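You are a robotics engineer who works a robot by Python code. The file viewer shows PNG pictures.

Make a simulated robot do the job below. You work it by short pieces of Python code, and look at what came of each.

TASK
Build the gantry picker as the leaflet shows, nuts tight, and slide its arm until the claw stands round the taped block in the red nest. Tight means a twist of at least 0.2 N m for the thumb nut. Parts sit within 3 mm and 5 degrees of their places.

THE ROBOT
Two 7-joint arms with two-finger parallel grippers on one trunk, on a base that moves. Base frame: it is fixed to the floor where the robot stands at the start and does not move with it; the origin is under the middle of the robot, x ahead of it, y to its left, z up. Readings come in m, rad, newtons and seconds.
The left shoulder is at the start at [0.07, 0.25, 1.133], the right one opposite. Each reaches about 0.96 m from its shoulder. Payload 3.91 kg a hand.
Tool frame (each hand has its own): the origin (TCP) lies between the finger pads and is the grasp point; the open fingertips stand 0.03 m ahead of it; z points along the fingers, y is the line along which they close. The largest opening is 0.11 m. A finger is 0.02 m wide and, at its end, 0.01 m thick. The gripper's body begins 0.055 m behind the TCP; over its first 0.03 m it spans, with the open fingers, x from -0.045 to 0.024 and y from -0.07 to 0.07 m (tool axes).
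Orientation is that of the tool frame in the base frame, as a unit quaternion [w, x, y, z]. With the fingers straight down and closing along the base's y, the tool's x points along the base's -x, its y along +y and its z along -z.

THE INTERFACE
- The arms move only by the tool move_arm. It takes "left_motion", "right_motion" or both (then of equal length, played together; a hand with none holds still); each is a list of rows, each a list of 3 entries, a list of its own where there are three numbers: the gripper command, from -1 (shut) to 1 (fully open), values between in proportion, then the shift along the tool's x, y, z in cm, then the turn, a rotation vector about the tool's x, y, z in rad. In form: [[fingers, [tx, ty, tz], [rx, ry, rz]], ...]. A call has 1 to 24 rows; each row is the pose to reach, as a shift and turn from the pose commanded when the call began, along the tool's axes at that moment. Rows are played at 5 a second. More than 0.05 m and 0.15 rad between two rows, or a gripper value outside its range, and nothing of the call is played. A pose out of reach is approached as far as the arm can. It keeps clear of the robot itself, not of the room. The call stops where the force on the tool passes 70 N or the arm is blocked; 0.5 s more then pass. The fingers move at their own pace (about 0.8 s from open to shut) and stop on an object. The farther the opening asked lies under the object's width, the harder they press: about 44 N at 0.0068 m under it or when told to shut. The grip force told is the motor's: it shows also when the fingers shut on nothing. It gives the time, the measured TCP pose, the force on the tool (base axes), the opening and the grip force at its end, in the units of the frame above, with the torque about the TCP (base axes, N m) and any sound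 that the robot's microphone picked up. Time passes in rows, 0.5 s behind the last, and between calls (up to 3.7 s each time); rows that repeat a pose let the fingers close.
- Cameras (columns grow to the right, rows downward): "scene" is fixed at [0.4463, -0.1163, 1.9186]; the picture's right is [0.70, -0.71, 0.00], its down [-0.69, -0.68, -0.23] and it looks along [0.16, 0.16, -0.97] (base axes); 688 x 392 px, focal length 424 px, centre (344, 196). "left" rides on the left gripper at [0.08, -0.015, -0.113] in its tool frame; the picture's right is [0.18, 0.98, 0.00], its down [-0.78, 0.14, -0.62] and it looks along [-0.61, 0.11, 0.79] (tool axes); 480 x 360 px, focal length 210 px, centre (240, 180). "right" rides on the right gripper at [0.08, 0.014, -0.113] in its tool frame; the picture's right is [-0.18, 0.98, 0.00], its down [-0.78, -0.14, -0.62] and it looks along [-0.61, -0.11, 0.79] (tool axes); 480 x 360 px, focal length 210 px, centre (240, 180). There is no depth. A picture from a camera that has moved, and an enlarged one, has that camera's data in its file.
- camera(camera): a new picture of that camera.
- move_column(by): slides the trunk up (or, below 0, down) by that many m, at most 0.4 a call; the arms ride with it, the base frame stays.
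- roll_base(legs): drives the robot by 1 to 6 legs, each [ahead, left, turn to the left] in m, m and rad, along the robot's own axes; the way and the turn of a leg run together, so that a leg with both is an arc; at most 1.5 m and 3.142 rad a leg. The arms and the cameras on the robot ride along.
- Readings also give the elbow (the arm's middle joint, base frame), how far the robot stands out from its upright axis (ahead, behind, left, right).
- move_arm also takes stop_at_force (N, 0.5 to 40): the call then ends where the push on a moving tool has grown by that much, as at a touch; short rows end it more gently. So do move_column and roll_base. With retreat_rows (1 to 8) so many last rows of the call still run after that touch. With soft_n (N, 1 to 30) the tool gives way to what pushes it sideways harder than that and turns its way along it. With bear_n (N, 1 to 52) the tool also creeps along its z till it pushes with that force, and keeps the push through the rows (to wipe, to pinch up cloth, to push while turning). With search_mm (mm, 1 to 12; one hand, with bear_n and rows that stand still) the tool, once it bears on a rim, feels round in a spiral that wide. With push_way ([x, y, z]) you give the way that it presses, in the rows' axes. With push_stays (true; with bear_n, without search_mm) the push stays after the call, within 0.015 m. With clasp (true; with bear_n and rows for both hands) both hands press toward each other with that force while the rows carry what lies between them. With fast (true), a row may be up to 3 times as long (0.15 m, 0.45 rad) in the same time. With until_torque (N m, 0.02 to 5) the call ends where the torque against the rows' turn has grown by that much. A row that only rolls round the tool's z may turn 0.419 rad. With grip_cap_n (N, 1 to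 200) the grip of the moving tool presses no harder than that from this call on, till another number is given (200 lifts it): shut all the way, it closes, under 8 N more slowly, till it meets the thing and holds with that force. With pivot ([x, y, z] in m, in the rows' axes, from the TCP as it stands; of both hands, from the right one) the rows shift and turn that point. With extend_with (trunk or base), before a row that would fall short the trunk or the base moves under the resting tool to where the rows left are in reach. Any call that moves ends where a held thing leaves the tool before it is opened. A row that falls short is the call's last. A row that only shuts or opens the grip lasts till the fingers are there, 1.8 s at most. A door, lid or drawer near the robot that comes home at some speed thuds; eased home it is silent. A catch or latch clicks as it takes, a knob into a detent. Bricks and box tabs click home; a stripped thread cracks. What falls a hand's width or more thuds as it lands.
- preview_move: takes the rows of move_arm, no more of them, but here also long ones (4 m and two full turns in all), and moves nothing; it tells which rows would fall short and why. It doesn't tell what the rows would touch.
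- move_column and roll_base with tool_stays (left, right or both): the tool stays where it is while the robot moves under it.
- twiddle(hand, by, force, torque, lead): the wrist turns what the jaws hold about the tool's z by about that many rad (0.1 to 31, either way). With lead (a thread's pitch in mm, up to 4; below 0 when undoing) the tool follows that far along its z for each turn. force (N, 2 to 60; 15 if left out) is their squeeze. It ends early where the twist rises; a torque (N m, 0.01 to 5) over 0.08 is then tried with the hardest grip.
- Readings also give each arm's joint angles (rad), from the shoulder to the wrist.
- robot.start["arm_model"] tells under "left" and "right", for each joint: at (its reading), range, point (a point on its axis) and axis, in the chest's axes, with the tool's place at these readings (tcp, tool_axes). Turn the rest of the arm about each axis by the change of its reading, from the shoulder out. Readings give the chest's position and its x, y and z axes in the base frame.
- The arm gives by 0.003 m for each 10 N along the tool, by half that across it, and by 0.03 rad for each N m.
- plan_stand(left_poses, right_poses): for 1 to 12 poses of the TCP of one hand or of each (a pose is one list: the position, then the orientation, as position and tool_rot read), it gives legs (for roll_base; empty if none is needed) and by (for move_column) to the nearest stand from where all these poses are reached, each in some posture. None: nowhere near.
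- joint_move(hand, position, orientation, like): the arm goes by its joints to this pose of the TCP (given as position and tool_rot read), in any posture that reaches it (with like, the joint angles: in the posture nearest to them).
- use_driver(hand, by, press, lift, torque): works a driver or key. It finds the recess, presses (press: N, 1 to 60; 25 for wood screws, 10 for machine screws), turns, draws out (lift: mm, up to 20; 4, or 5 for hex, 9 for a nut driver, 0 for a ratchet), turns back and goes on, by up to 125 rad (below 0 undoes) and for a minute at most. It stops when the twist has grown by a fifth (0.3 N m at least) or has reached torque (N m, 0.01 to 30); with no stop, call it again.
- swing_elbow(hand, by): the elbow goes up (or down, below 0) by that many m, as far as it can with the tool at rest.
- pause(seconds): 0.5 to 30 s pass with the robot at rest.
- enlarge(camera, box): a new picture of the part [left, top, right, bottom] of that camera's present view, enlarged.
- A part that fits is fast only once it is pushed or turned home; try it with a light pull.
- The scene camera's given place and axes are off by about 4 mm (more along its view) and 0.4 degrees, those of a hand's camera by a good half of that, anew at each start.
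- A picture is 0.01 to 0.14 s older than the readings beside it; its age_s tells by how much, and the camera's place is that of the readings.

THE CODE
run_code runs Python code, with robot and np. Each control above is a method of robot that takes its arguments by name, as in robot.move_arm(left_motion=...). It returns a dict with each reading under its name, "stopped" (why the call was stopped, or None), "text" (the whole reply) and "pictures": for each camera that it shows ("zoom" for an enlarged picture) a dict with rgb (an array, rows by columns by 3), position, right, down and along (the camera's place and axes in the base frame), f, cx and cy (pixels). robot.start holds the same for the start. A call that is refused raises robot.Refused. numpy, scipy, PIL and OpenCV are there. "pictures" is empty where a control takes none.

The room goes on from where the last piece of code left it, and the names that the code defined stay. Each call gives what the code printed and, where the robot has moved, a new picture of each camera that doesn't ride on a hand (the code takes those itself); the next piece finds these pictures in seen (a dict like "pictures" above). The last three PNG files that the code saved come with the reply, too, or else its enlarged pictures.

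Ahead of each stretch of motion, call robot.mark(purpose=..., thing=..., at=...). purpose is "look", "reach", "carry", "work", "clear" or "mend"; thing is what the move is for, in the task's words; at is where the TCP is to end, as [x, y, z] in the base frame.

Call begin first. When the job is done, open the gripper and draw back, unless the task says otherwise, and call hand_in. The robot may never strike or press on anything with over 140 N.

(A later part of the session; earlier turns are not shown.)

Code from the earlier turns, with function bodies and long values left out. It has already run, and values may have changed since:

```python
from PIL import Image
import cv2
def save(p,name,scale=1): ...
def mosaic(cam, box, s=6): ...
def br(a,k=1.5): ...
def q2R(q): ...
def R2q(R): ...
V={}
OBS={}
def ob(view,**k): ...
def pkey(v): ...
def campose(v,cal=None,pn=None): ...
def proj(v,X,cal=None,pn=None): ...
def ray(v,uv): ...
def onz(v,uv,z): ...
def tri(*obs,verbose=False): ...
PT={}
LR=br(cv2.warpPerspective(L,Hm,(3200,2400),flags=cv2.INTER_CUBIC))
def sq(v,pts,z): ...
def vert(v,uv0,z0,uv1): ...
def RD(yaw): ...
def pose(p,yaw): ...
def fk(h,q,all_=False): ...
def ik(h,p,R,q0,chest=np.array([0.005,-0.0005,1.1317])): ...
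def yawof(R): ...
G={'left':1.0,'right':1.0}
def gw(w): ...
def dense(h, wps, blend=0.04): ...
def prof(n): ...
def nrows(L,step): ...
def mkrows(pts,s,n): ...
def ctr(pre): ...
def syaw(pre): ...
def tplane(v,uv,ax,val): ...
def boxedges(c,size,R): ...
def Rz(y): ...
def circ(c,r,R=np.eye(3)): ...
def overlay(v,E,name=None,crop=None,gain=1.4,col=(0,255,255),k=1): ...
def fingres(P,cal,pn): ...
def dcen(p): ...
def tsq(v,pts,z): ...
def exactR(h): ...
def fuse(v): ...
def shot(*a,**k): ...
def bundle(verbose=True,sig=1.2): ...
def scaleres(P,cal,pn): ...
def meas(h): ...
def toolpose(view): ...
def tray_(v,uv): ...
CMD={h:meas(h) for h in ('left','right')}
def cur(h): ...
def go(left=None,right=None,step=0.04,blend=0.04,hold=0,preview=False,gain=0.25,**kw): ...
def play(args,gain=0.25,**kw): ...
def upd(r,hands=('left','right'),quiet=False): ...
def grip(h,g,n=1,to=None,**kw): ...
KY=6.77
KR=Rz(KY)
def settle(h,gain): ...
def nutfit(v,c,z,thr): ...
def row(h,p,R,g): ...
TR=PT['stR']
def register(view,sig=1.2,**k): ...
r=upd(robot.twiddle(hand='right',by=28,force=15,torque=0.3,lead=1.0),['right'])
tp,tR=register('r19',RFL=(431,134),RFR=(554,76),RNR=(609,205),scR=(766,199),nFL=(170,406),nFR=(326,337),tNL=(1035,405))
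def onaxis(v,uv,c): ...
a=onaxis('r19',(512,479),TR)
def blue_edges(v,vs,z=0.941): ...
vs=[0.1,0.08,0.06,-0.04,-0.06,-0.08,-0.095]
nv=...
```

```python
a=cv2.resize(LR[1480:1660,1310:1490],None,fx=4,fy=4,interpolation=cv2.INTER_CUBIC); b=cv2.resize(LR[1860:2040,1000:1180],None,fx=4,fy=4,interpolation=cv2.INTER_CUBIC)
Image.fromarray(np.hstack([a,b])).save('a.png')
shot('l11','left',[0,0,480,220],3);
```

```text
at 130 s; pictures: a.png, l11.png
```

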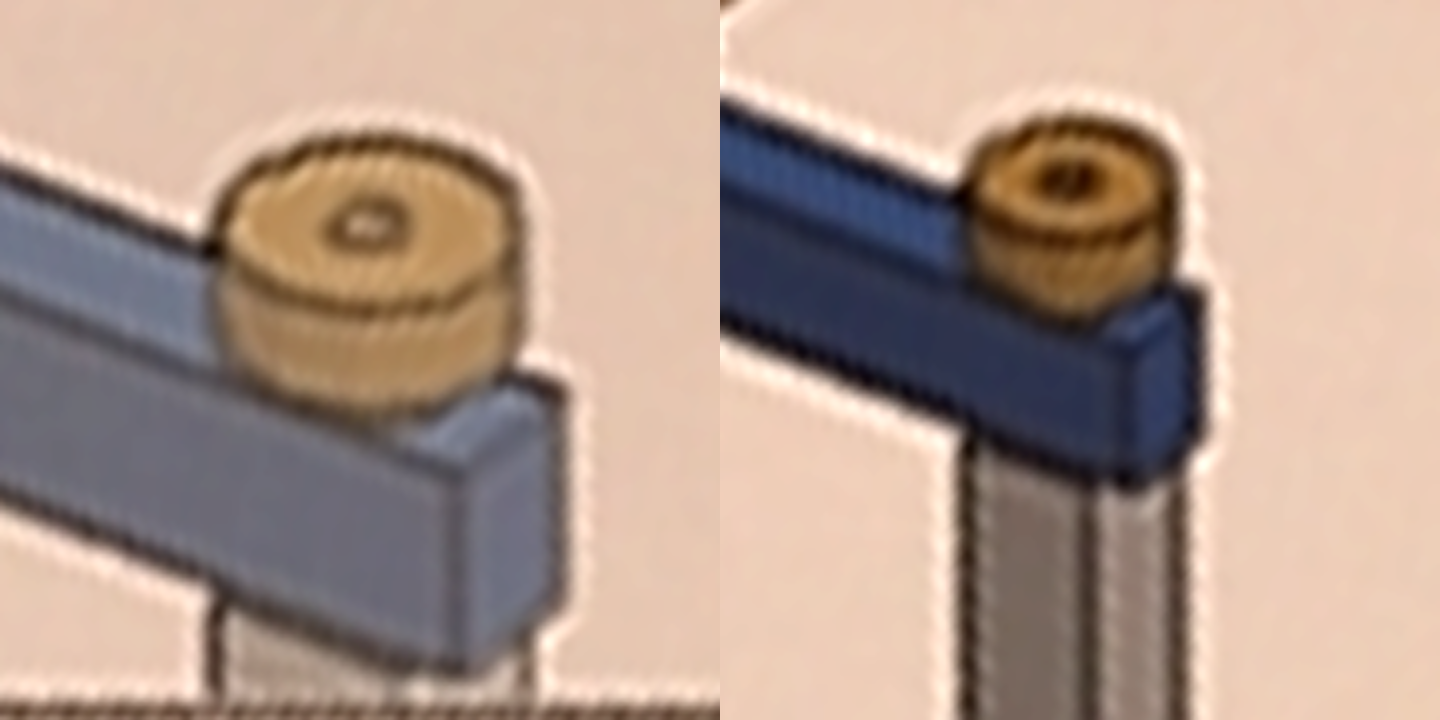

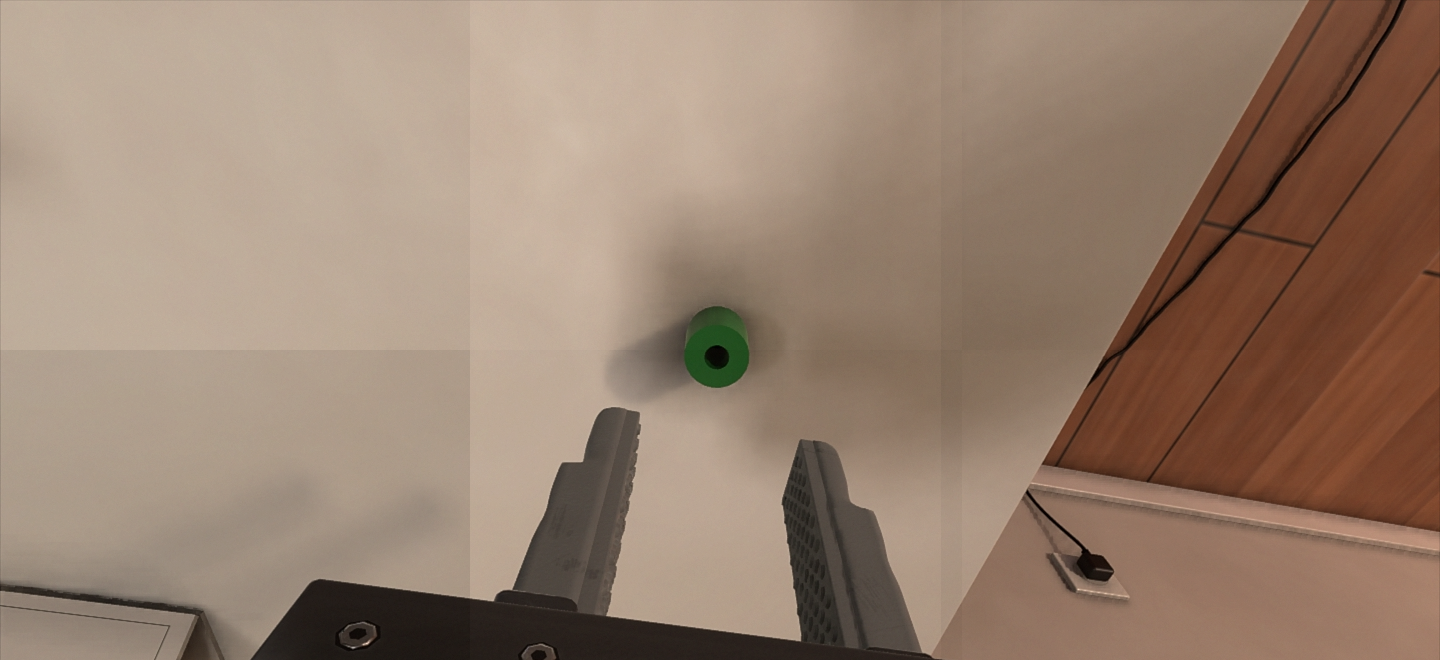

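```python
N2=PT['nut2']; print(N2)
robot.mark(purpose='reach',thing='second thumb nut',at=[N2[0],N2[1],0.828])
p=CMD['right'][0]
wr=[([p[0],p[1],1.035],),([N2[0],N2[1]+0.03,1.035],-32.8),([N2[0],N2[1],0.96],-32.8,gw(0.044))]
go(right=wr,step=0.048,blend=0.025,preview=True)
r=go(right=wr,step=0.048,blend=0.025); print(r['right_elbow'])
shot('r20','right',[0,0,400,220],3)
shot('s9','scene',[410,190,590,340],7);
```

```text
[ 0.7929 -0.3883  0.8053]
23 every row is in reach
t 135.8 stopped: None {}
  right yaw -32.77 F [0.4, 0.3, -1.0] T [-0.01, -0.01, 0.02] w 0.0445 g 0.1 q [ 1.1   0.94 -1.31  1.35 -1.81  1.39 -2.17]
    right meas-cmd mm [-0.6 -1.3 -0.3] mrad [ 2.2 -1.9  0.2] meas [ 0.7922 -0.3896  0.9597]
[0.4455, -0.5099, 1.2224]
at 136 s; pictures: scene, r20.png, s9.png
```

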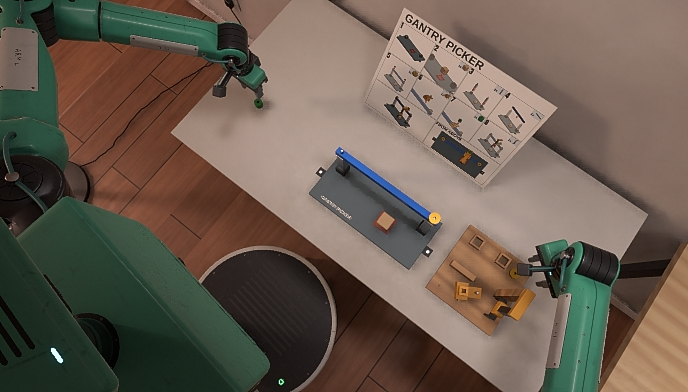

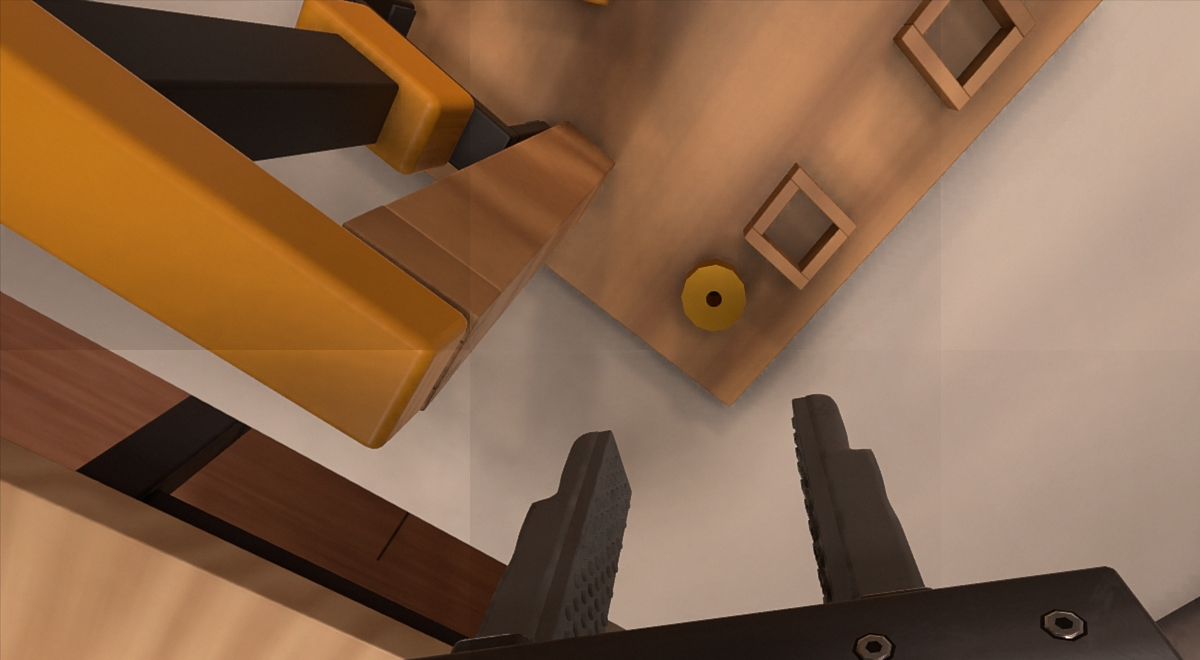

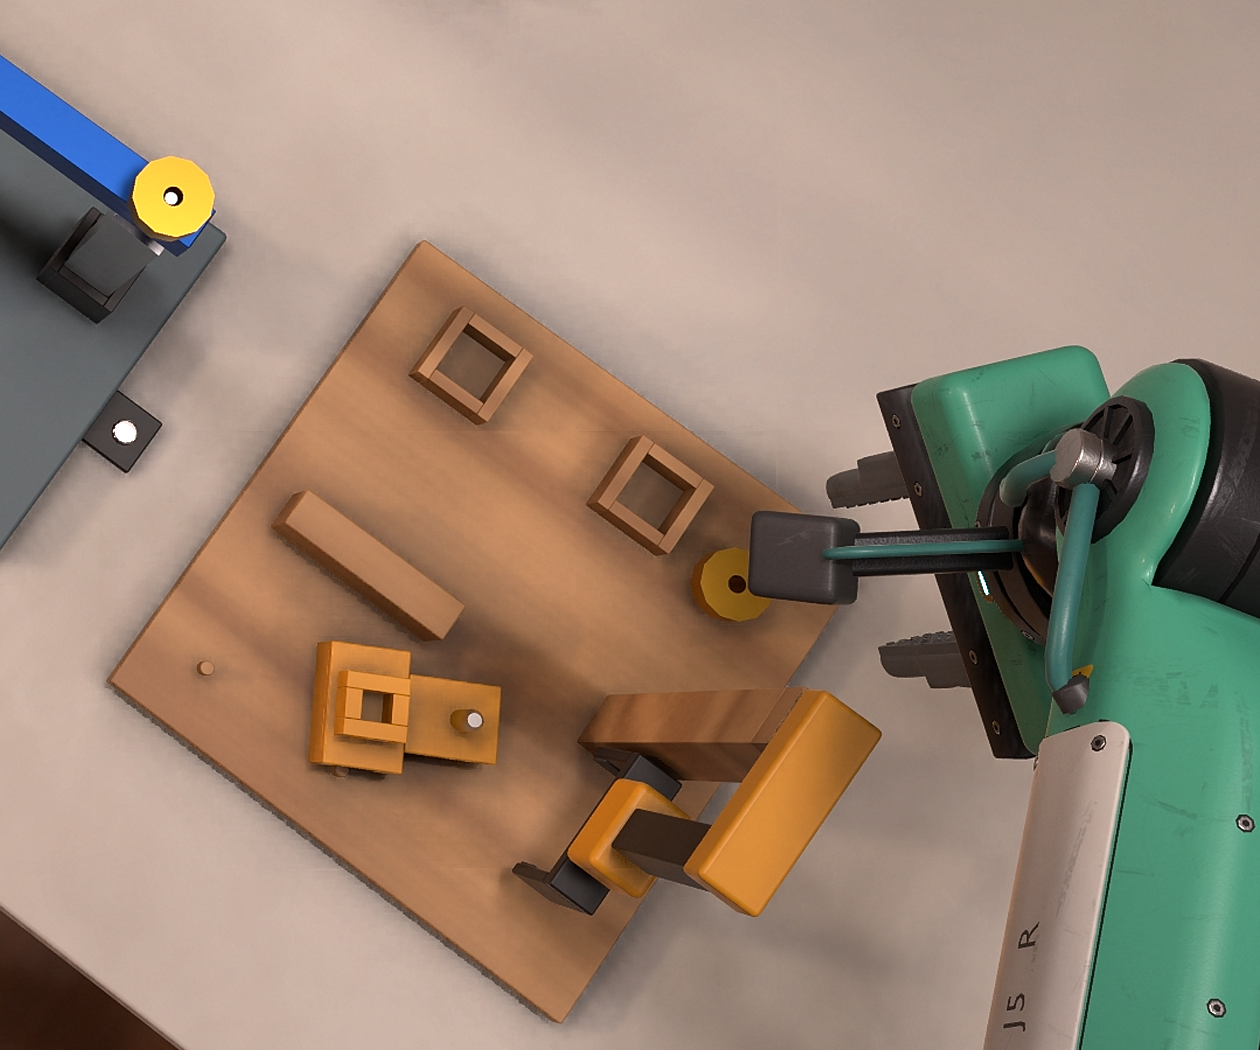

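```python
ob('s9',hbNR=(485,415),hbFR=(533,352),hbNL=(422,371),haFL=(651,438),gFR=(714,483),gNR=(667,547),gNL=(603,501))
ob('r20',nut2=(714,299),gFR=(802,290),gNR=(743,235),gNL=(800,169),haFL=(857,228),hbFR=(959,112),tFR=(729,407))
bundle()
for n in ['hbNR','gFR','gNR','gNL','haFL','nut2','tFR']: print(n,PT[n])
N2=PT['nut2']
for yaw in (-32.8,-40): print(yaw,[(RD(yaw).T@(PT[n]-N2))[:2] for n in ('gFR','gNR')])
print('nutR',onz('s9',(173,196),0.9562))
print('bar',tri(('r20',(374,451)),('s9',(884,733)),verbose=True),tri(('r20',(428,348)),('s9',(826,689)),verbose=True))
for uv in [(660,251),(690,248),(720,265),(735,300),(749,357),(792,357)]: print(tplane('r12',uv,0,0.009))
```

```text
scene [ 1.6056 -3.4217 -4.7167  0.7382 -6.3357  2.4701]
left [ 0.6048 -1.1922 -3.8656  5.0273  4.4815 -3.9826]
right [ 3.4153  0.2488 -0.2495  1.9413 -2.4289  3.1602]
s9 rms 4.40 [('hbNR', np.float64(5.9)), ('hbNL', np.float64(4.1)), ('haFL', np.float64(8.3))]
hbNR [ 0.775  -0.2842  0.803 ]
gFR [ 0.8157 -0.3593  0.8052]
gNR [ 0.7834 -0.3616  0.8095]
gNL [ 0.7797 -0.3326  0.8123]
haFL [ 0.8123 -0.3293  0.8031]
nut2 [ 0.7929 -0.3884  0.8052]
tFR [ 0.8389 -0.4217  0.7896]
-32.8 [array([-0.0034,  0.0368]), array([0.0225, 0.0174])]
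-40 [array([0.0013, 0.037 ]), array([0.0245, 0.0144])]
nutR [ 0.7146 -0.1395  0.9562]
miss mm [np.float64(0.12), np.float64(0.12)]
miss mm [np.float64(0.44), np.float64(0.44)]
bar [ 0.7341 -0.4055  0.9856] [ 0.7313 -0.3838  0.9871]
[0.009  0.0277 0.0322]
[0.009  0.0314 0.0316]
[0.009  0.0342 0.0257]
[0.009  0.0345 0.0166]
[0.009  0.0339 0.0037]
[0.009  0.0382 0.0023]
at 136 s; pictures: none, as the robot has not moved
```

```python
for k in [('s9',n) for n in ('hbNR','hbFR','hbNL','haFL','gFR','gNR','gNL')]: OBS.pop(k)
bundle(False); N2=PT['nut2']
t=N2+RD(-32.8)@[0,-0.002,0]
r=go(right=[([t[0],t[1],0.93],-32.8,gw(0.034)),([t[0],t[1],0.845],-32.8)],step=0.022); print(r['right_elbow'])
shot('r21','right',[160,90,320,220],6);
```

```text
t 137.9 stopped: None {}
  right yaw -32.77 F [-0.1, 0.1, -1.0] T [0.05, 0.01, -0.01] w 0.0353 g 0.1 q [ 0.97  0.83 -1.35  1.14 -1.85  1.2  -2.24]
    right meas-cmd mm [ 1.3  0.1 -1.3] mrad [-2.1 -3.  -0. ] meas [ 0.7931 -0.3899  0.8437]
[0.4567, -0.4819, 1.1727]
at 138 s; pictures: scene, r21.png
```

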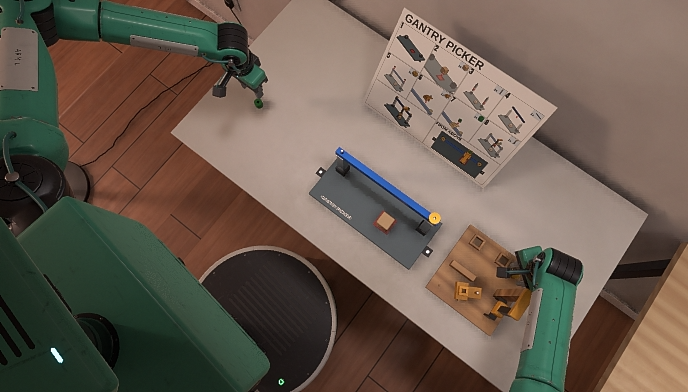

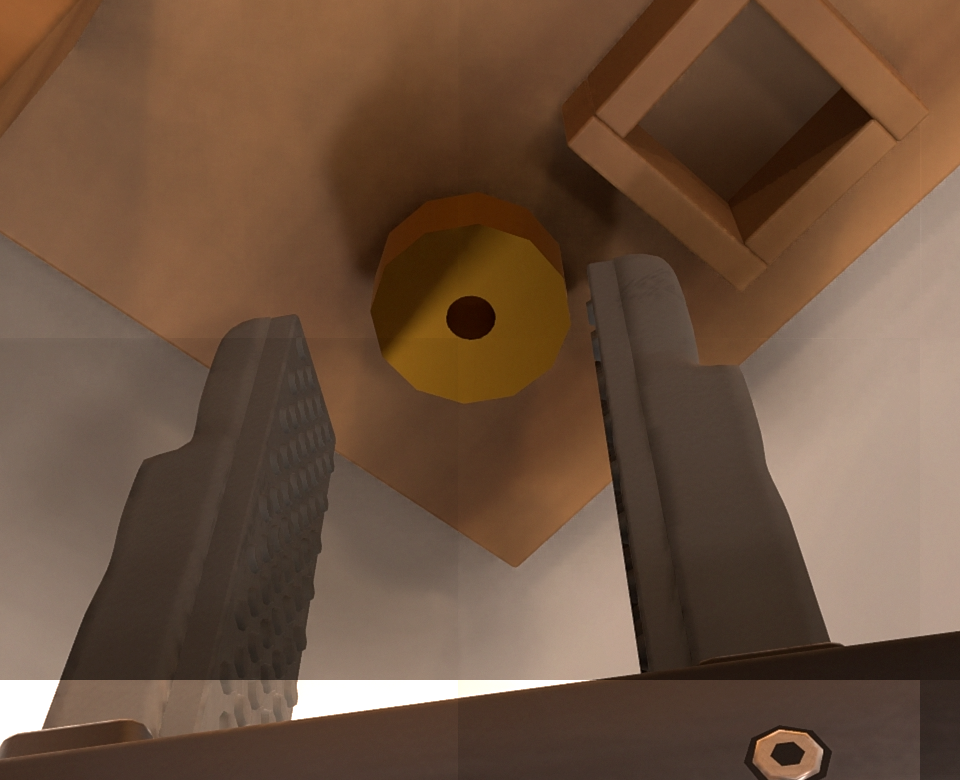

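```python
tp,tR=register('r21',nut2=(471,317.5),tFR=(515,569),haFL=(930,113)); print(tp,tR[:,2],tR.T@(N2-tp))
print(tplane('r21',(298,315),2,.03),tplane('r21',(336,440),2,.03),tplane('r21',(587,264),2,.03))
a=vert('r21',(562,115),0.7897,(568,146)); print(a)
for uv in [(568,146),(745,291)]: print(tR.T@(onz('r21',uv,0.801)-tp))
```

```text
reg [-0.87 -0.01  0.34  0.15 -0.63  0.08] res [-0.8 -0.2  0.2 -0.8 -0.   0.8]
[ 0.7926 -0.3908  0.8434] [ 0.0026 -0.0023 -1.    ] [0.0012 0.0022 0.0381]
[ 0.0097 -0.0184  0.03  ] [-0.0095 -0.0184  0.03  ] [0.01   0.0185 0.03  ]
(array([ 0.7855, -0.3645,  0.7897]), array([ 0.7856, -0.3644,  0.801 ]))
[0.0204 0.0184 0.0423]
[-0.0039  0.0392  0.0424]
at 138 s; pictures: none, as the robot has not moved
```

```python
CMD['right']=(tp,tR); R2=RD(-32.8)
t=N2-R2@[0.0012,0.0028,0]
r=go(right=[([t[0],t[1],0.8288],-32.8)],step=0.005,stop_at_force=4,gain=0)
if not r['stopped']:
    z=0.8288; c=[N2[0],N2[1],z]; m=(np.array(c)+[t[0],t[1],z])/2
    r=play({'right_motion':[row('right',m,None,gw(0.030)),row('right',c,None,gw(0.029)),row('right',c,None,-1),row('right',c,None,-1),row('right',c,None,-1)]},0)
    if 0.022<r['right_gripper_width']<0.028 and r['right_grip_force']>20:
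        TL=onz('s8',(176.5,126),0.952); print(TL)
        robot.mark(purpose='carry',thing='second thumb nut',at=[TL[0],TL[1],0.984])
        wr=[([N2[0],N2[1],1.04],-32.8),([TL[0],TL[1],1.04],40),([TL[0],TL[1],1.015],40)]
        r=go(right=wr,step=0.045,blend=0.03)
        shot('r22','right',[170,60,330,200],7,gain=1.8)
```

```text
t 139.2 stopped: None {}
  right yaw -32.77 F [0.1, -0.6, -0.6] T [0.0, 0.0, 0.0] w 0.0353 g 0.0 q [ 0.96  0.81 -1.35  1.12 -1.86  1.18 -2.25]
    right meas-cmd mm [-0.5  0.6  0.3] mrad [-2.7 -3.5  0.3] meas [ 0.7918 -0.3908  0.8291]
t 140.2 stopped: None {'left_mean force': [0.36, -0.01, -0.17], 'right_mean force': [0.11, -0.16, -0.51]}
  right yaw -32.77 F [0.3, 0.3, 0.6] T [0.0, -0.01, -0.05] w 0.0257 g 44.0 q [ 0.96  0.81 -1.35  1.12 -1.86  1.18 -2.25]
    right meas-cmd mm [-1.2  0.3  1.4] mrad [-1.5 -2.1 -0.4] meas [ 0.7917 -0.3881  0.8302]
[0.6823 0.1293 0.952 ]
t 144.5 stopped: None {}
  right yaw 39.62 F [0.4, 0.2, -0.1] T [-0.01, 0.01, 0.01] w 0.0257 g 43.9 q [ 1.26  0.13 -1.52  1.55 -1.87  1.57 -2.43]
    right meas-cmd mm [-0.4  2.2  2. ] mrad [ 5.7  1.1 -4.9] meas [0.682  0.1315 1.017 ]
at 144 s; pictures: scene, r22.png
```

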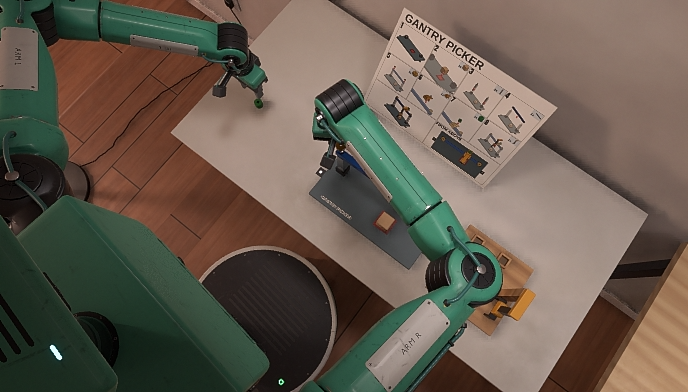

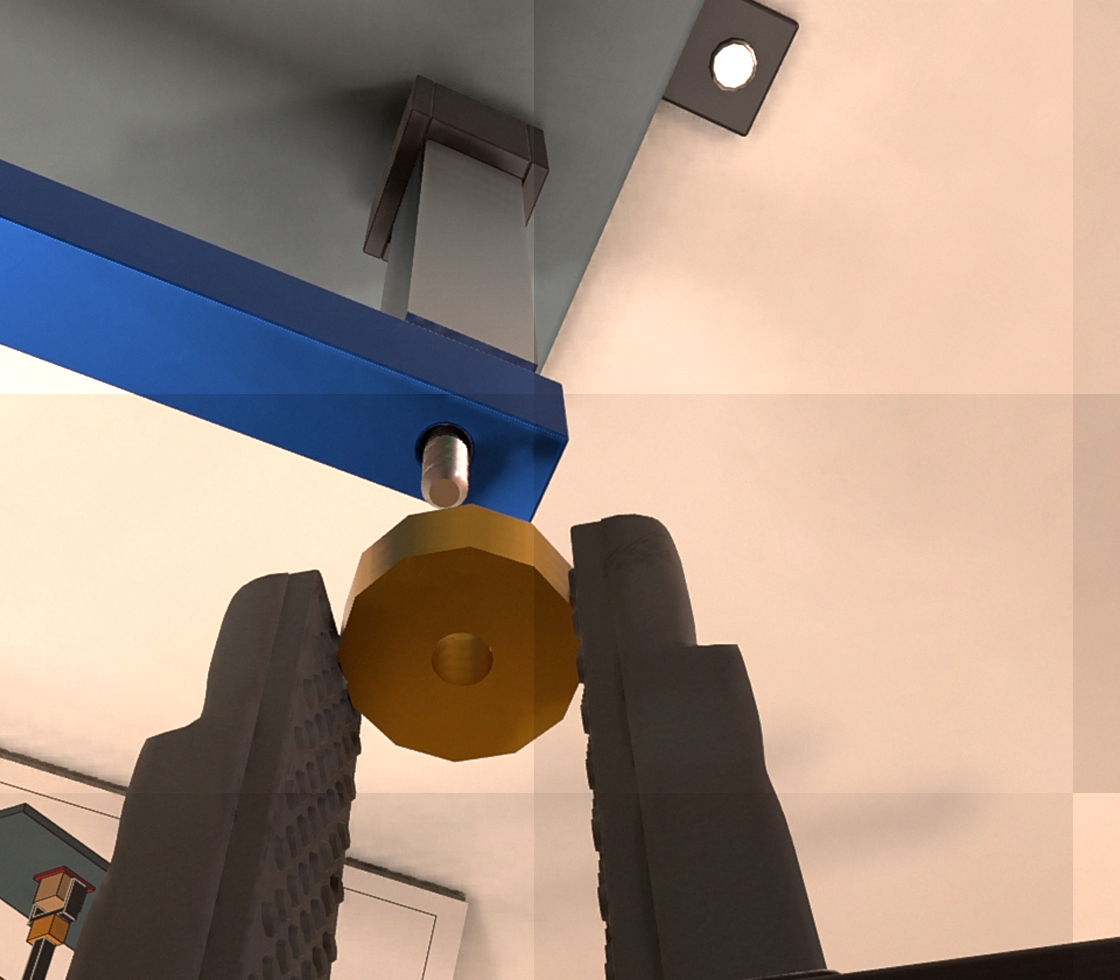

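```python
tp,tR=register('r22',scL=(733,64),LNR=(411,109),LNL=(550,170),LFR=(362,251)); print(tp,tR[:,2])
S=tri(('r22',(444,493)),('s8',(176.5,126)),verbose=True); print(S,onz('r22',(444,493),0.9519))
print(tri(('r22',(568,440)),('s8',(122,132)),verbose=True))
nv2=[(469,547),(528,561),(454,762),(395,744),(516,752),(564,720),(409,556),(358,596),(338,653)]
for z in (0.0232,0.0245):
    c=tplane('r22',(462,659),2,z); print(z,c,np.array([np.linalg.norm(tplane('r22',u,2,z)-c) for u in nv2])*1e3)
```

```text
reg [-0.02 -0.23  0.11  0.02 -0.1   0.11] res [-0.1  1.4  0.8 -0.3 -1.6 -1.6  0.9  0.4]
[0.6819 0.1314 1.0168] [-0.0011  0.0057 -1.    ]
miss mm [np.float64(0.12), np.float64(0.12)]
[0.6816 0.1286 0.9553] [0.683  0.1294 0.9519]
miss mm [np.float64(0.01), np.float64(0.01)]
[0.6705 0.1409 0.9474]
0.0232 [-0.      0.0002  0.0232] [13.2358 13.5283 13.516  13.4063 13.4891 13.6744 13.2969 13.1836 13.312 ]
0.0245 [-0.0008  0.      0.0245] [13.3618 13.6571 13.6447 13.5339 13.6176 13.8046 13.4235 13.3091 13.4387]
at 144 s; pictures: none, as the robot has not moved
```

```python
print(vert('r22',(444,493),0.9519,(445,445)),onz('r22',(568,440),0.941),onz('s8',(122,132),0.941),onz('r22',(409,312),0.921),onz('r22',(537,365),0.921))
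TL=np.array([0.6828,0.1294,0.9519]); CMD['right']=(tp,tR)
t=TL-RD(40)@[-0.0002,0.0001,0]
r=go(right=[([t[0],t[1],0.998],40)],step=0.012)
r=go(right=[([t[0],t[1],0.978],40)],step=0.004,stop_at_force=4)
shot('r23','right',[170,60,330,200],7,gain=1.8);
```

```text
(array([0.683 , 0.1294, 0.9519]), array([0.6831, 0.1293, 0.9364])) [0.6727 0.1426 0.941 ] [0.672  0.1426 0.941 ] [0.6741 0.1184 0.921 ] [0.6719 0.138  0.921 ]
t 146.0 stopped: None {}
  right yaw 40.35 F [0.2, 0.9, -0.1] T [0.01, 0.01, -0.01] w 0.0257 g 43.6 q [ 1.25  0.13 -1.54  1.54 -1.9   1.55 -2.44]
    right meas-cmd mm [ 0.1 -1.1  0.9] mrad [-3.4 -4.2  4.3] meas [0.6828 0.1281 0.9989]
t 147.9 stopped: stopped in row 7 (right hand): the force on the tool changed by as much as was asked; the commanded pose now lies on the row's line, as far along as the tool got {'stopped in row 7 (right hand)': "the force on the tool changed by as much as was asked; the commanded pose now lies on the row's line, as far along as the tool got"}
  right yaw 40.09 F [-0.8, -0.3, 0.1] T [-0.04, 0.08, -0.03] w 0.0257 g 44.0 q [ 1.22  0.13 -1.54  1.52 -1.92  1.54 -2.46]
    right meas-cmd mm [ 1.  -1.7  7.6] mrad [-4.2 -3.2  3.6] meas [0.6837 0.1275 0.9856]
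at 148 s; pictures: scene, r23.png
```

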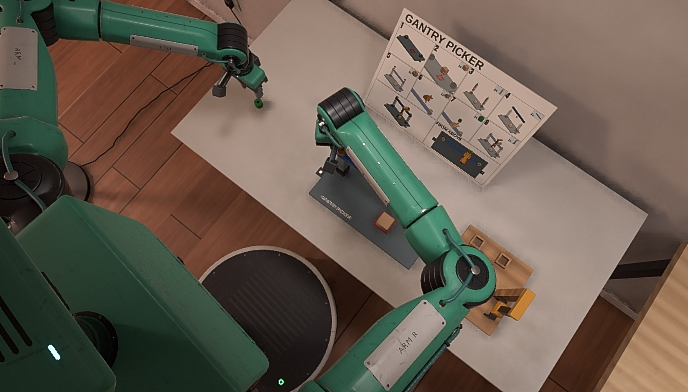

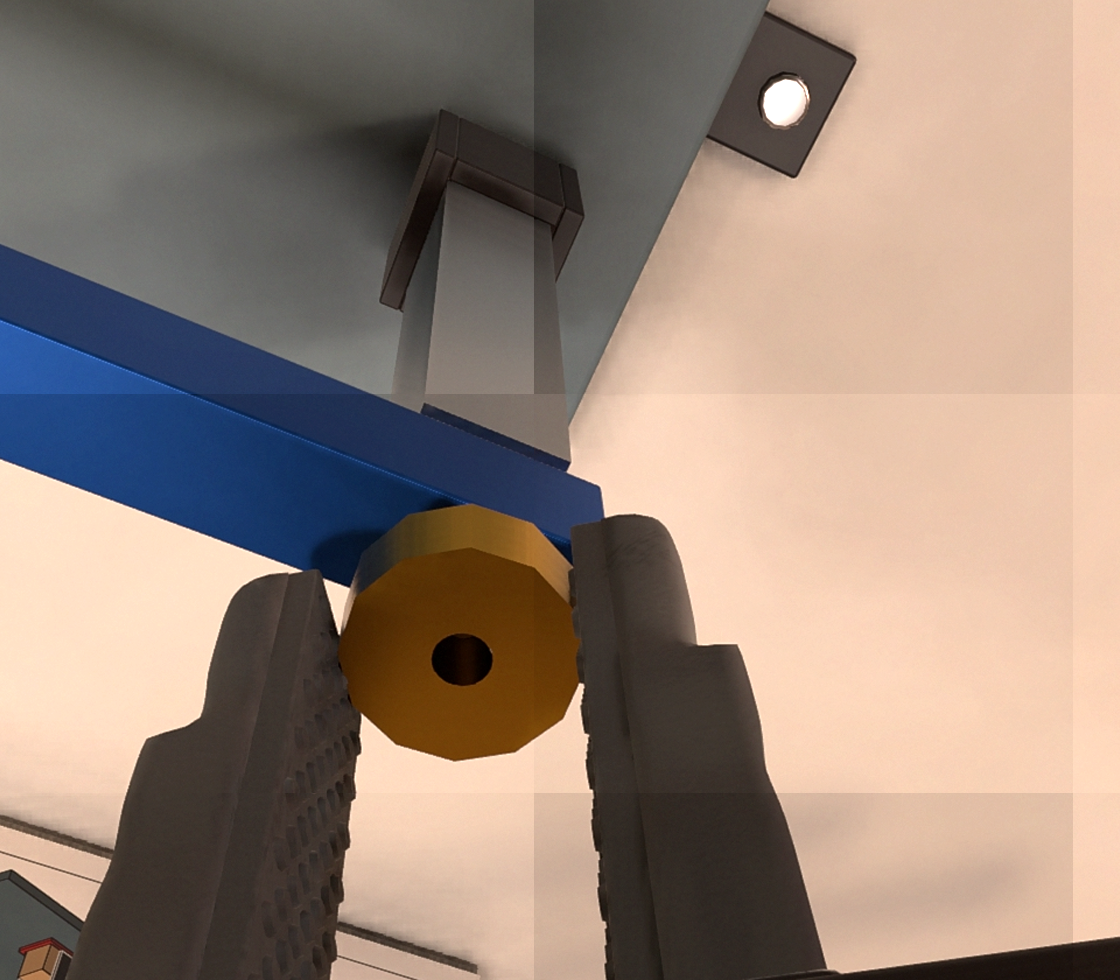

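```python
PT['uNR']=onz('r22',(409,312),0.921); PT['uNL']=onz('r22',(537,365),0.921)
tp,tR=register('r23',scL=(785,101),LNR=(435,149),LNL=(585,216),LFR=(379,302)); print(tp,tR[:,2])
print(onz('r23',(425,402),.921)-PT['uNR'],onz('r23',(571,462),.921)-PT['uNL'])
off=tp+tR@[-0.0002,0.0001,0.034]-TL; print(off*1e3)
```

```text
reg [ 0.71  0.06  0.35 -0.37  0.61  0.41] res [-0.5  1.   1.   0.1 -0.7 -0.8  0.9 -0.2]
[0.6836 0.1284 0.9854] [ 0.0032 -0.0034 -1.    ]
[ 0.0012 -0.0006  0.    ] [ 0.0012 -0.0003  0.    ]
[ 0.9532 -0.9528 -0.5332]
at 148 s; pictures: none, as the robot has not moved
```

```python
robot.mark(purpose='work',thing='second thumb nut',at=[TL[0],TL[1],0.98])
d=[float(x) for x in CMD['right'][1].T@[-0.0011,0.0007,0]*100]
rows=[[-1,d,[0,0,0]]]*2+[[-1,d,[0,0,0.4*i]] for i in range(1,13)]
r=play({'right_motion':rows},bear_n=5)
if not r['stopped'] and CMD['right'][0][2]<0.9858:
    r=upd(robot.twiddle(hand='right',by=28,force=15,torque=0.3,lead=1.0),['right']); settle('right',1); G['right']=gw(r['right_gripper_width'])
shot('r24','right',[150,70,330,210],6,gain=1.8);
```

```text
t 151.5 stopped: None {}
  right yaw 124.82 F [0.1, 0.6, 3.1] T [0.06, -0.04, 0.04] w 0.0257 g 43.9 q [ 0.76 -0.02 -0.95  1.52 -2.5   1.95  2.04]
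    right meas-cmd mm [ 0.5 -1.1 -1.5] mrad [ 7.5  2.4 -5.4] meas [0.6831 0.1271 0.9841]
t 212.8 stopped: the twist at the wrist rose to the torque asked for {'left_mean force': [0.2, 0.15, 0.37], 'right_mean force': [0.28, 0.75, 0.15], 'fingers rolled': 21.241, 'strokes': 10}
  right yaw -138.53 F [-0.4, -0.6, 0.3] T [0.03, -0.01, 0.01] w 0.0411 g 0.1 q [ 1.25  0.13 -1.59  1.52 -1.88  1.5   0.68]
    right meas-cmd mm [-0.2  2.1 -2.5] mrad [   0.1   -0.9 1687.6] meas [0.6829 0.1292 0.9816]
at 213 s; pictures: scene, r24.png
```

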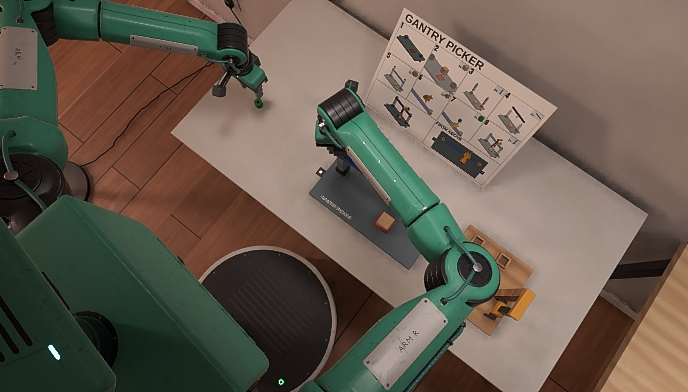

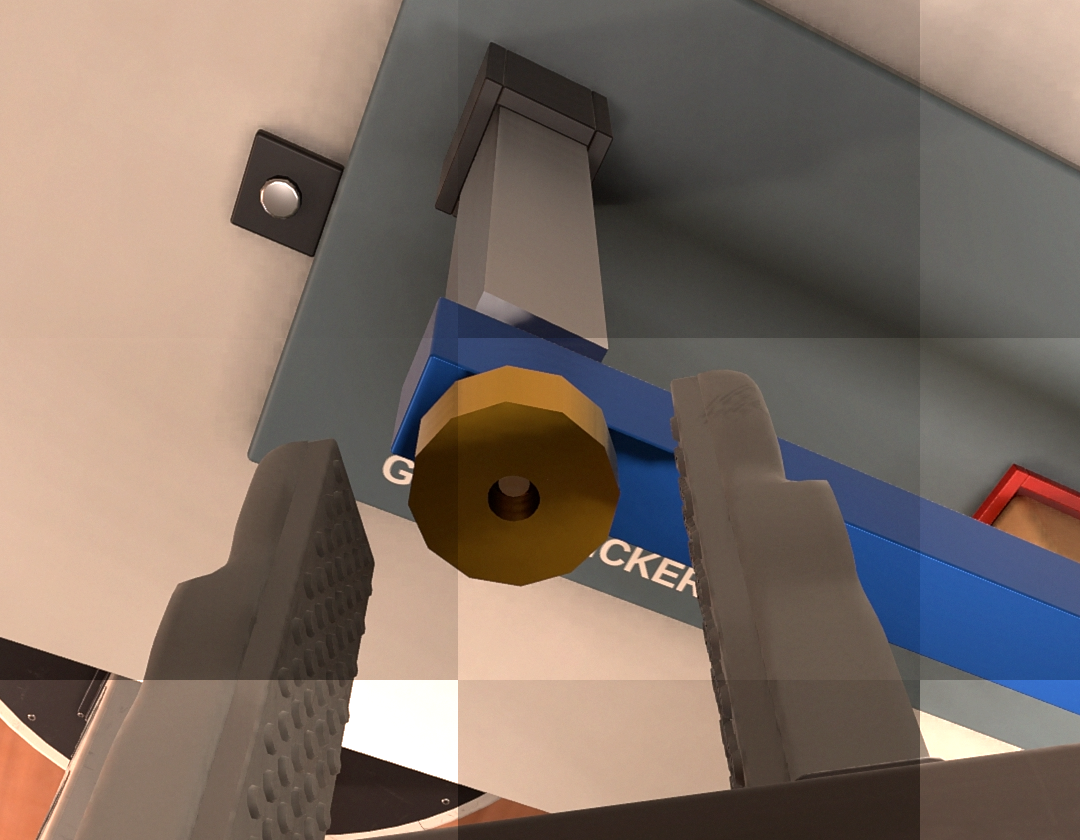

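```python
ob('l11',green=(717,357)); ob('r24',scL=(280,198),LFL=(487,76),LFR=(613,140),LNL=(435,207),pNL=(247,458),nFL=(1012,467))
ob('r19',RFL=(431,134),RFR=(554,76),RNR=(609,205),scR=(766,199),nFL=(170,406),nFR=(326,337),tNL=(1035,405))
ob('r22',scL=(733,64),LNR=(411,109),LNL=(550,170),LFR=(362,251)); ob('r23',scL=(785,101),LNR=(435,149),LNL=(585,216),LFR=(379,302))
bundle()
C=ctr('c'); d=(PT['ctL']+PT['ctR'])/2-C; print(C,syaw('c'),np.degrees(np.arctan2(d[1],d[0])),PT['pin'],PT['ctL'],PT['green'])
Gp=PT['green']
robot.mark(purpose='reach',thing='carriage',at=[C[0],C[1],0.846])
p=CMD['right'][0]
wr=[([p[0],p[1],1.04],),([C[0]-0.008,C[1]+0.02,1.04],-52.5),([C[0]-0.003,C[1]+0.005,0.93],-52.5),([C[0],C[1],0.875],-52.5)]
r=go(right=wr,left=[([Gp[0],Gp[1],0.815],6.8)],step=0.045,blend=0.03)
shot('r25','right',[140,50,340,220],6)
shot('l12','left',[170,100,310,220],6);
```

```text
scene [ 1.0989 -2.7459 -4.6259  1.4368 -5.8304  1.9358]
left [ 0.5737 -1.207  -3.7183  4.9608  4.7449 -4.2527]
right [ 3.3978  0.1953 -0.0727  1.4331 -1.9136  3.2069]
r19 rms 1.67 [('tNL', np.float64(3.7))]
r24 rms 1.66 [('nFL', np.float64(3.6))]
[ 0.6625 -0.3187  0.8259] (np.float64(-52.48), np.float64(22.8), np.float64(22.3)) -53.11042158146444 [ 0.6832 -0.3463  0.8279] [ 0.7025 -0.3491  0.8114] [0.6552 0.4437 0.7989]
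t 217.4 stopped: None {}
  left yaw 6.77 F [-0.8, -0.7, 0.4] T [-0.05, -0.02, 0.01] w 0.0399 g 0.0 q [ 1.02  1.03 -1.7   1.61 -1.93  1.   -2.31]
  right yaw -52.62 F [0.6, -0.3, -1.0] T [0.01, 0.02, 0.01] w 0.0411 g 0.1 q [ 1.13  1.05 -1.7   1.74 -1.91  1.1  -1.44]
    left meas-cmd mm [0.4 1.2 0.2] mrad [1.5 0.3 0.9] meas [0.6555 0.4449 0.8152]
    right meas-cmd mm [ 0.4 -1.  -0.5] mrad [ 0.3 -4.4 -3.3] meas [ 0.6629 -0.3196  0.8745]
at 217 s; pictures: scene, r25.png, l12.png
```

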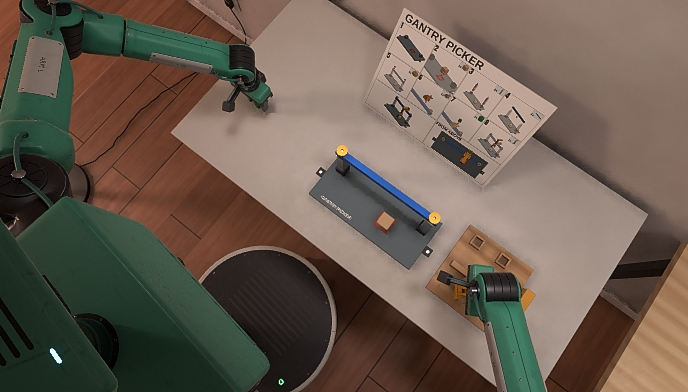

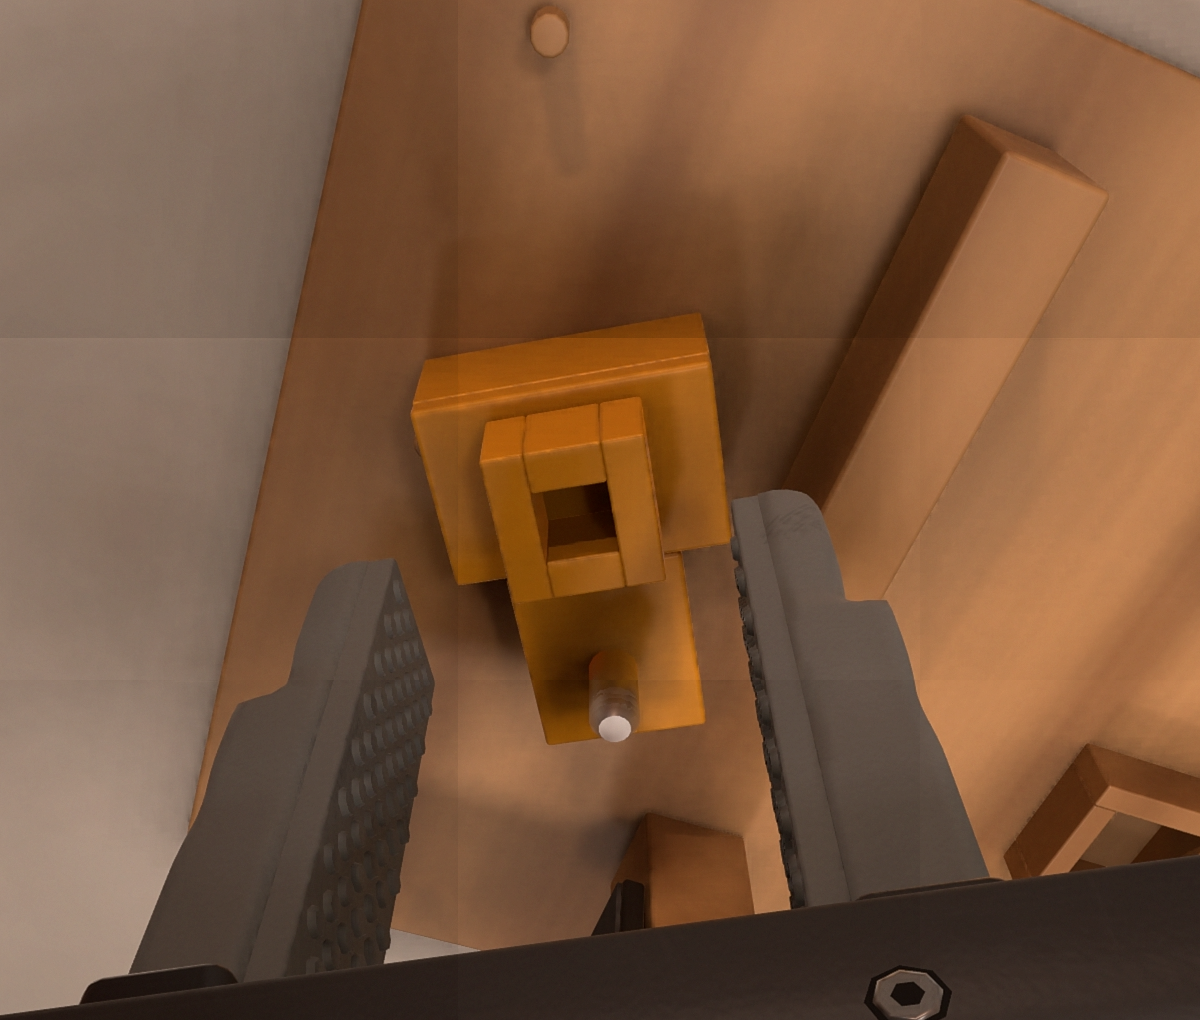

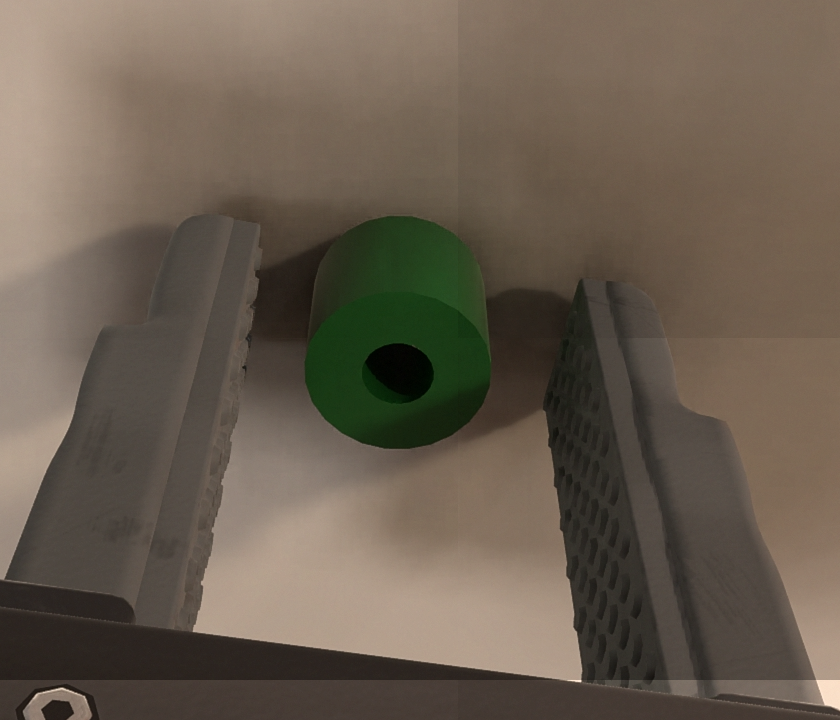

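```python
ob('r25',peg1=(549,34),cNR=(480,462),cNL=(646,434),cFL=(665,580),cFR=(515,603),ctR=(548,745),ctL=(705,723),crFR=(457,585),crFL=(731,543),pin=(614,728),crNR=(411,412),crNL=(711,361))
ob('s_tray',crNR=(410,841),crNL=(421,665)); ob('r0t',crNR=(604,308),crNL=(751,417)); ob('l12',green=(398,373))
ob('r14',crNL=(297,102))
bundle()
tp,tR=toolpose('r25'); print(tp,tR[:,2],CMD['right'][0],CMD['right'][1][:,2])
C=ctr('c'); print(C,syaw('c'),ctr('cr'),syaw('cr'))
CY=-52.9
for n in ['cNR','cNL','cFL','cFR','crNR','crNL','crFR','crFL','ctR','ctL','pin']: print(n,Rz(CY).T@(PT[n]-C)*1e3)
sq('r25',[(532,493),(606,482),(618,550),(547,562)],C[2])
print(vert('r25',(711,361),PT['crNL'][2],(700,313)))
print(PT['green'],toolpose('l12')[0],tplane('l12',(398,373),2,toolpose('l12')[0][2]-PT['green'][2]),vert('l12',(398,293),PT['green'][2],(399,215)))
print([onz('l12',u,PT['green'][2]) for u in [(305,371),(491,371),(362,373),(434,373)]])
print([onz('r25',u,PT['pin'][2]-.004) for u in [(589,715),(639,715)]])
```

```text
scene [ 1.3143 -2.549  -4.5532  1.6501 -6.      2.0594]
left [ 0.5936 -1.2515 -3.729   4.7267  4.666  -4.094 ]
right [ 3.3787  0.1933 -0.0959  1.3835 -1.8161  3.3358]
r0t rms 1.59 [('cNL', np.float64(3.8))]
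r19 rms 1.71 [('tNL', np.float64(3.8))]
r24 rms 1.65 [('nFL', np.float64(3.5))]
s_tray rms 1.36 [('crNR', np.float64(4.2))]
[ 0.6631 -0.3197  0.8747] [ 0.0048  0.0001 -1.    ] [ 0.6626 -0.3189  0.8749] [ 0.0044  0.0001 -1.    ]
[ 0.6628 -0.3187  0.8255] (np.float64(-53.26), np.float64(22.5), np.float64(22.5)) [ 0.6627 -0.3187  0.8115] (np.float64(-53.6), np.float64(28.9), np.float64(43.5))
cNR [-11.3291 -11.2781  -0.0317]
cNL [-11.1559  11.3863  -0.1267]
cFL [11.3334 11.0997  0.0593]
cFR [ 11.1515 -11.2079   0.0991]
crNR [-14.7398 -21.5991 -13.4794]
crNL [-14.2607  21.9063 -14.3956]
crFR [ 14.0732 -21.922  -13.976 ]
crFL [ 14.7135  21.5741 -14.0847]
ctR [ 47.6051 -14.1892 -14.0665]
ctL [ 48.0923  13.317  -14.0961]
pin [34.1694 -0.4794  2.7868]
c [ 0.6627 -0.3187  0.8255] len [10.4065 10.5895 10.3996 10.8758] ang [  35.7479  -53.6229 -142.6751  126.418 ]
(array([ 0.6719, -0.2941,  0.8111]), array([ 0.6718, -0.2942,  0.7899]))
[0.6552 0.4435 0.7995] [0.6552 0.4449 0.815 ] [ 0.0002 -0.0015  0.0155] (array([0.6445, 0.4402, 0.7995]), array([0.6446, 0.4401, 0.7788]))
[array([0.6584, 0.4325, 0.7995]), array([0.6515, 0.4543, 0.7995]), array([0.6566, 0.4392, 0.7995]), array([0.6539, 0.4477, 0.7995])]
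[array([ 0.6796, -0.3483,  0.8242]), array([ 0.6867, -0.3448,  0.8242])]
at 217 s; pictures: none, as the robot has not moved
```

```python
shot('s10','scene',[320,135,450,245],8,show=False)
vs=[0.1,0.06,0.03,0.015,0,-0.03,-0.06,-0.095]; E=blue_edges('s10',vs); print(E); M0=(ctr('L')+ctr('R'))/2
k=np.polyfit(vs,(E[1]+E[2])/2e3,1); BY=KY-np.degrees(k[0]); print(k,BY)
def beampt(v,z=0.941): return np.r_[M0[:2],z]+KR@[np.polyval(k,v),v,0]
print('nest v',KR.T@(ctr('n')-M0))
CMD['right']=(tp*.5+CMD['right'][0]*.5,tR)
r=go(right=[([C[0],C[1],0.86],-53.5),([C[0],C[1],0.8445],-53.5)],step=0.015,blend=0.005)
Gp=PT['green']; CMD['left']=toolpose('l12')
r=play({'right_motion':[row('right',None,None,-1)]*4,'left_motion':[row('left',[Gp[0],Gp[1]+0.0002,0.815],None,-1)]*4},0,grip_cap_n=35)
shot('r26','right',[140,50,340,220],6,show=False)
if 0.019<r['right_gripper_width']<0.024 and 0.019<r['left_gripper_width']<0.024:
    B=beampt(0.015)
    robot.mark(purpose='carry',thing='carriage',at=[B[0],B[1],0.978])
    wr=[([C[0],C[1],0.88],-53.5),([C[0]-0.012,C[1]+0.025,1.045],-53.5),([B[0],B[1],1.045],BY),([B[0],B[1],1.003],BY)]
    wl=[([Gp[0],Gp[1],0.95],),([0.735,0.255,1.055],-15)]
    r=go(right=wr,left=wl,step=0.04,blend=0.025)
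    shot('r27','right',[140,50,340,220],6)
    shot('l13','left',[0,40,300,220],5)
```

```text
[[-13.8  -13.45 -13.3  -13.2  -13.05 -12.85 -12.55 -12.3 ]
 [ -8.7   -8.35  -8.15  -8.1   -7.85  -7.7   -7.4   -7.15]
 [  7.05   7.35   7.6    7.7    7.8    8.     8.35   8.6 ]]
[-0.008 -0.   ] 7.22600430902368
nest v [-0.0479 -0.0451 -0.0291]
t 218.7 stopped: None {}
  right yaw -53.23 F [0.2, -0.7, -0.4] T [0.02, 0.01, 0.01] w 0.0411 g 0.1 q [ 1.11  1.01 -1.74  1.68 -1.92  1.05 -1.42]
    right meas-cmd mm [-0.4 -0.   1.3] mrad [-4.2  1.9  4.4] meas [ 0.6624 -0.3187  0.8458]
t 219.9 stopped: None {'left_mean force': [-0.31, -0.05, 0.16], 'right_mean force': [-0.05, 0.0, 0.07]}
  right yaw -53.23 F [-0.2, -1.1, 0.0] T [-0.02, 0.0, -0.02] w 0.0214 g 33.8 q [ 1.11  1.01 -1.74  1.68 -1.92  1.05 -1.43]
  left yaw 6.77 F [0.1, -0.1, 0.0] T [-0.03, 0.0, -0.03] w 0.0204 g 33.8 q [ 1.02  1.02 -1.7   1.61 -1.93  1.   -2.31]
    right meas-cmd mm [-0.4 -1.5  0.2] mrad [1.6 2.4 0.3] meas [ 0.6622 -0.3202  0.845 ]
    left meas-cmd mm [ 0.6 -0.2 -0.3] mrad [-1.8  2.9 -1.3] meas [0.6558 0.4435 0.8147]
t 224.4 stopped: None {}
  left yaw -15.17 F [-0.2, 0.1, 0.1] T [0.01, 0.03, -0.01] w 0.0204 g 33.4 q [ 1.4   0.75 -1.56  1.76 -1.72  1.48 -2.39]
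  right yaw 6.77 F [-0.4, 0.2, 0.0] T [0.02, -0.03, 0.04] w 0.0214 g 33.4 q [ 1.37  0.41 -1.67  1.71 -1.78  1.42 -1.94]
    left meas-cmd mm [ 1.9 -1.1 -0.6] mrad [-4.3 -4.  -2.3] meas [0.7369 0.2539 1.0544]
    right meas-cmd mm [1.3 0.1 1.6] mrad [ 4.9  4.5 -8. ] meas [0.6981 0.0096 1.0046]
at 224 s; pictures: scene, r27.png, l13.png
```

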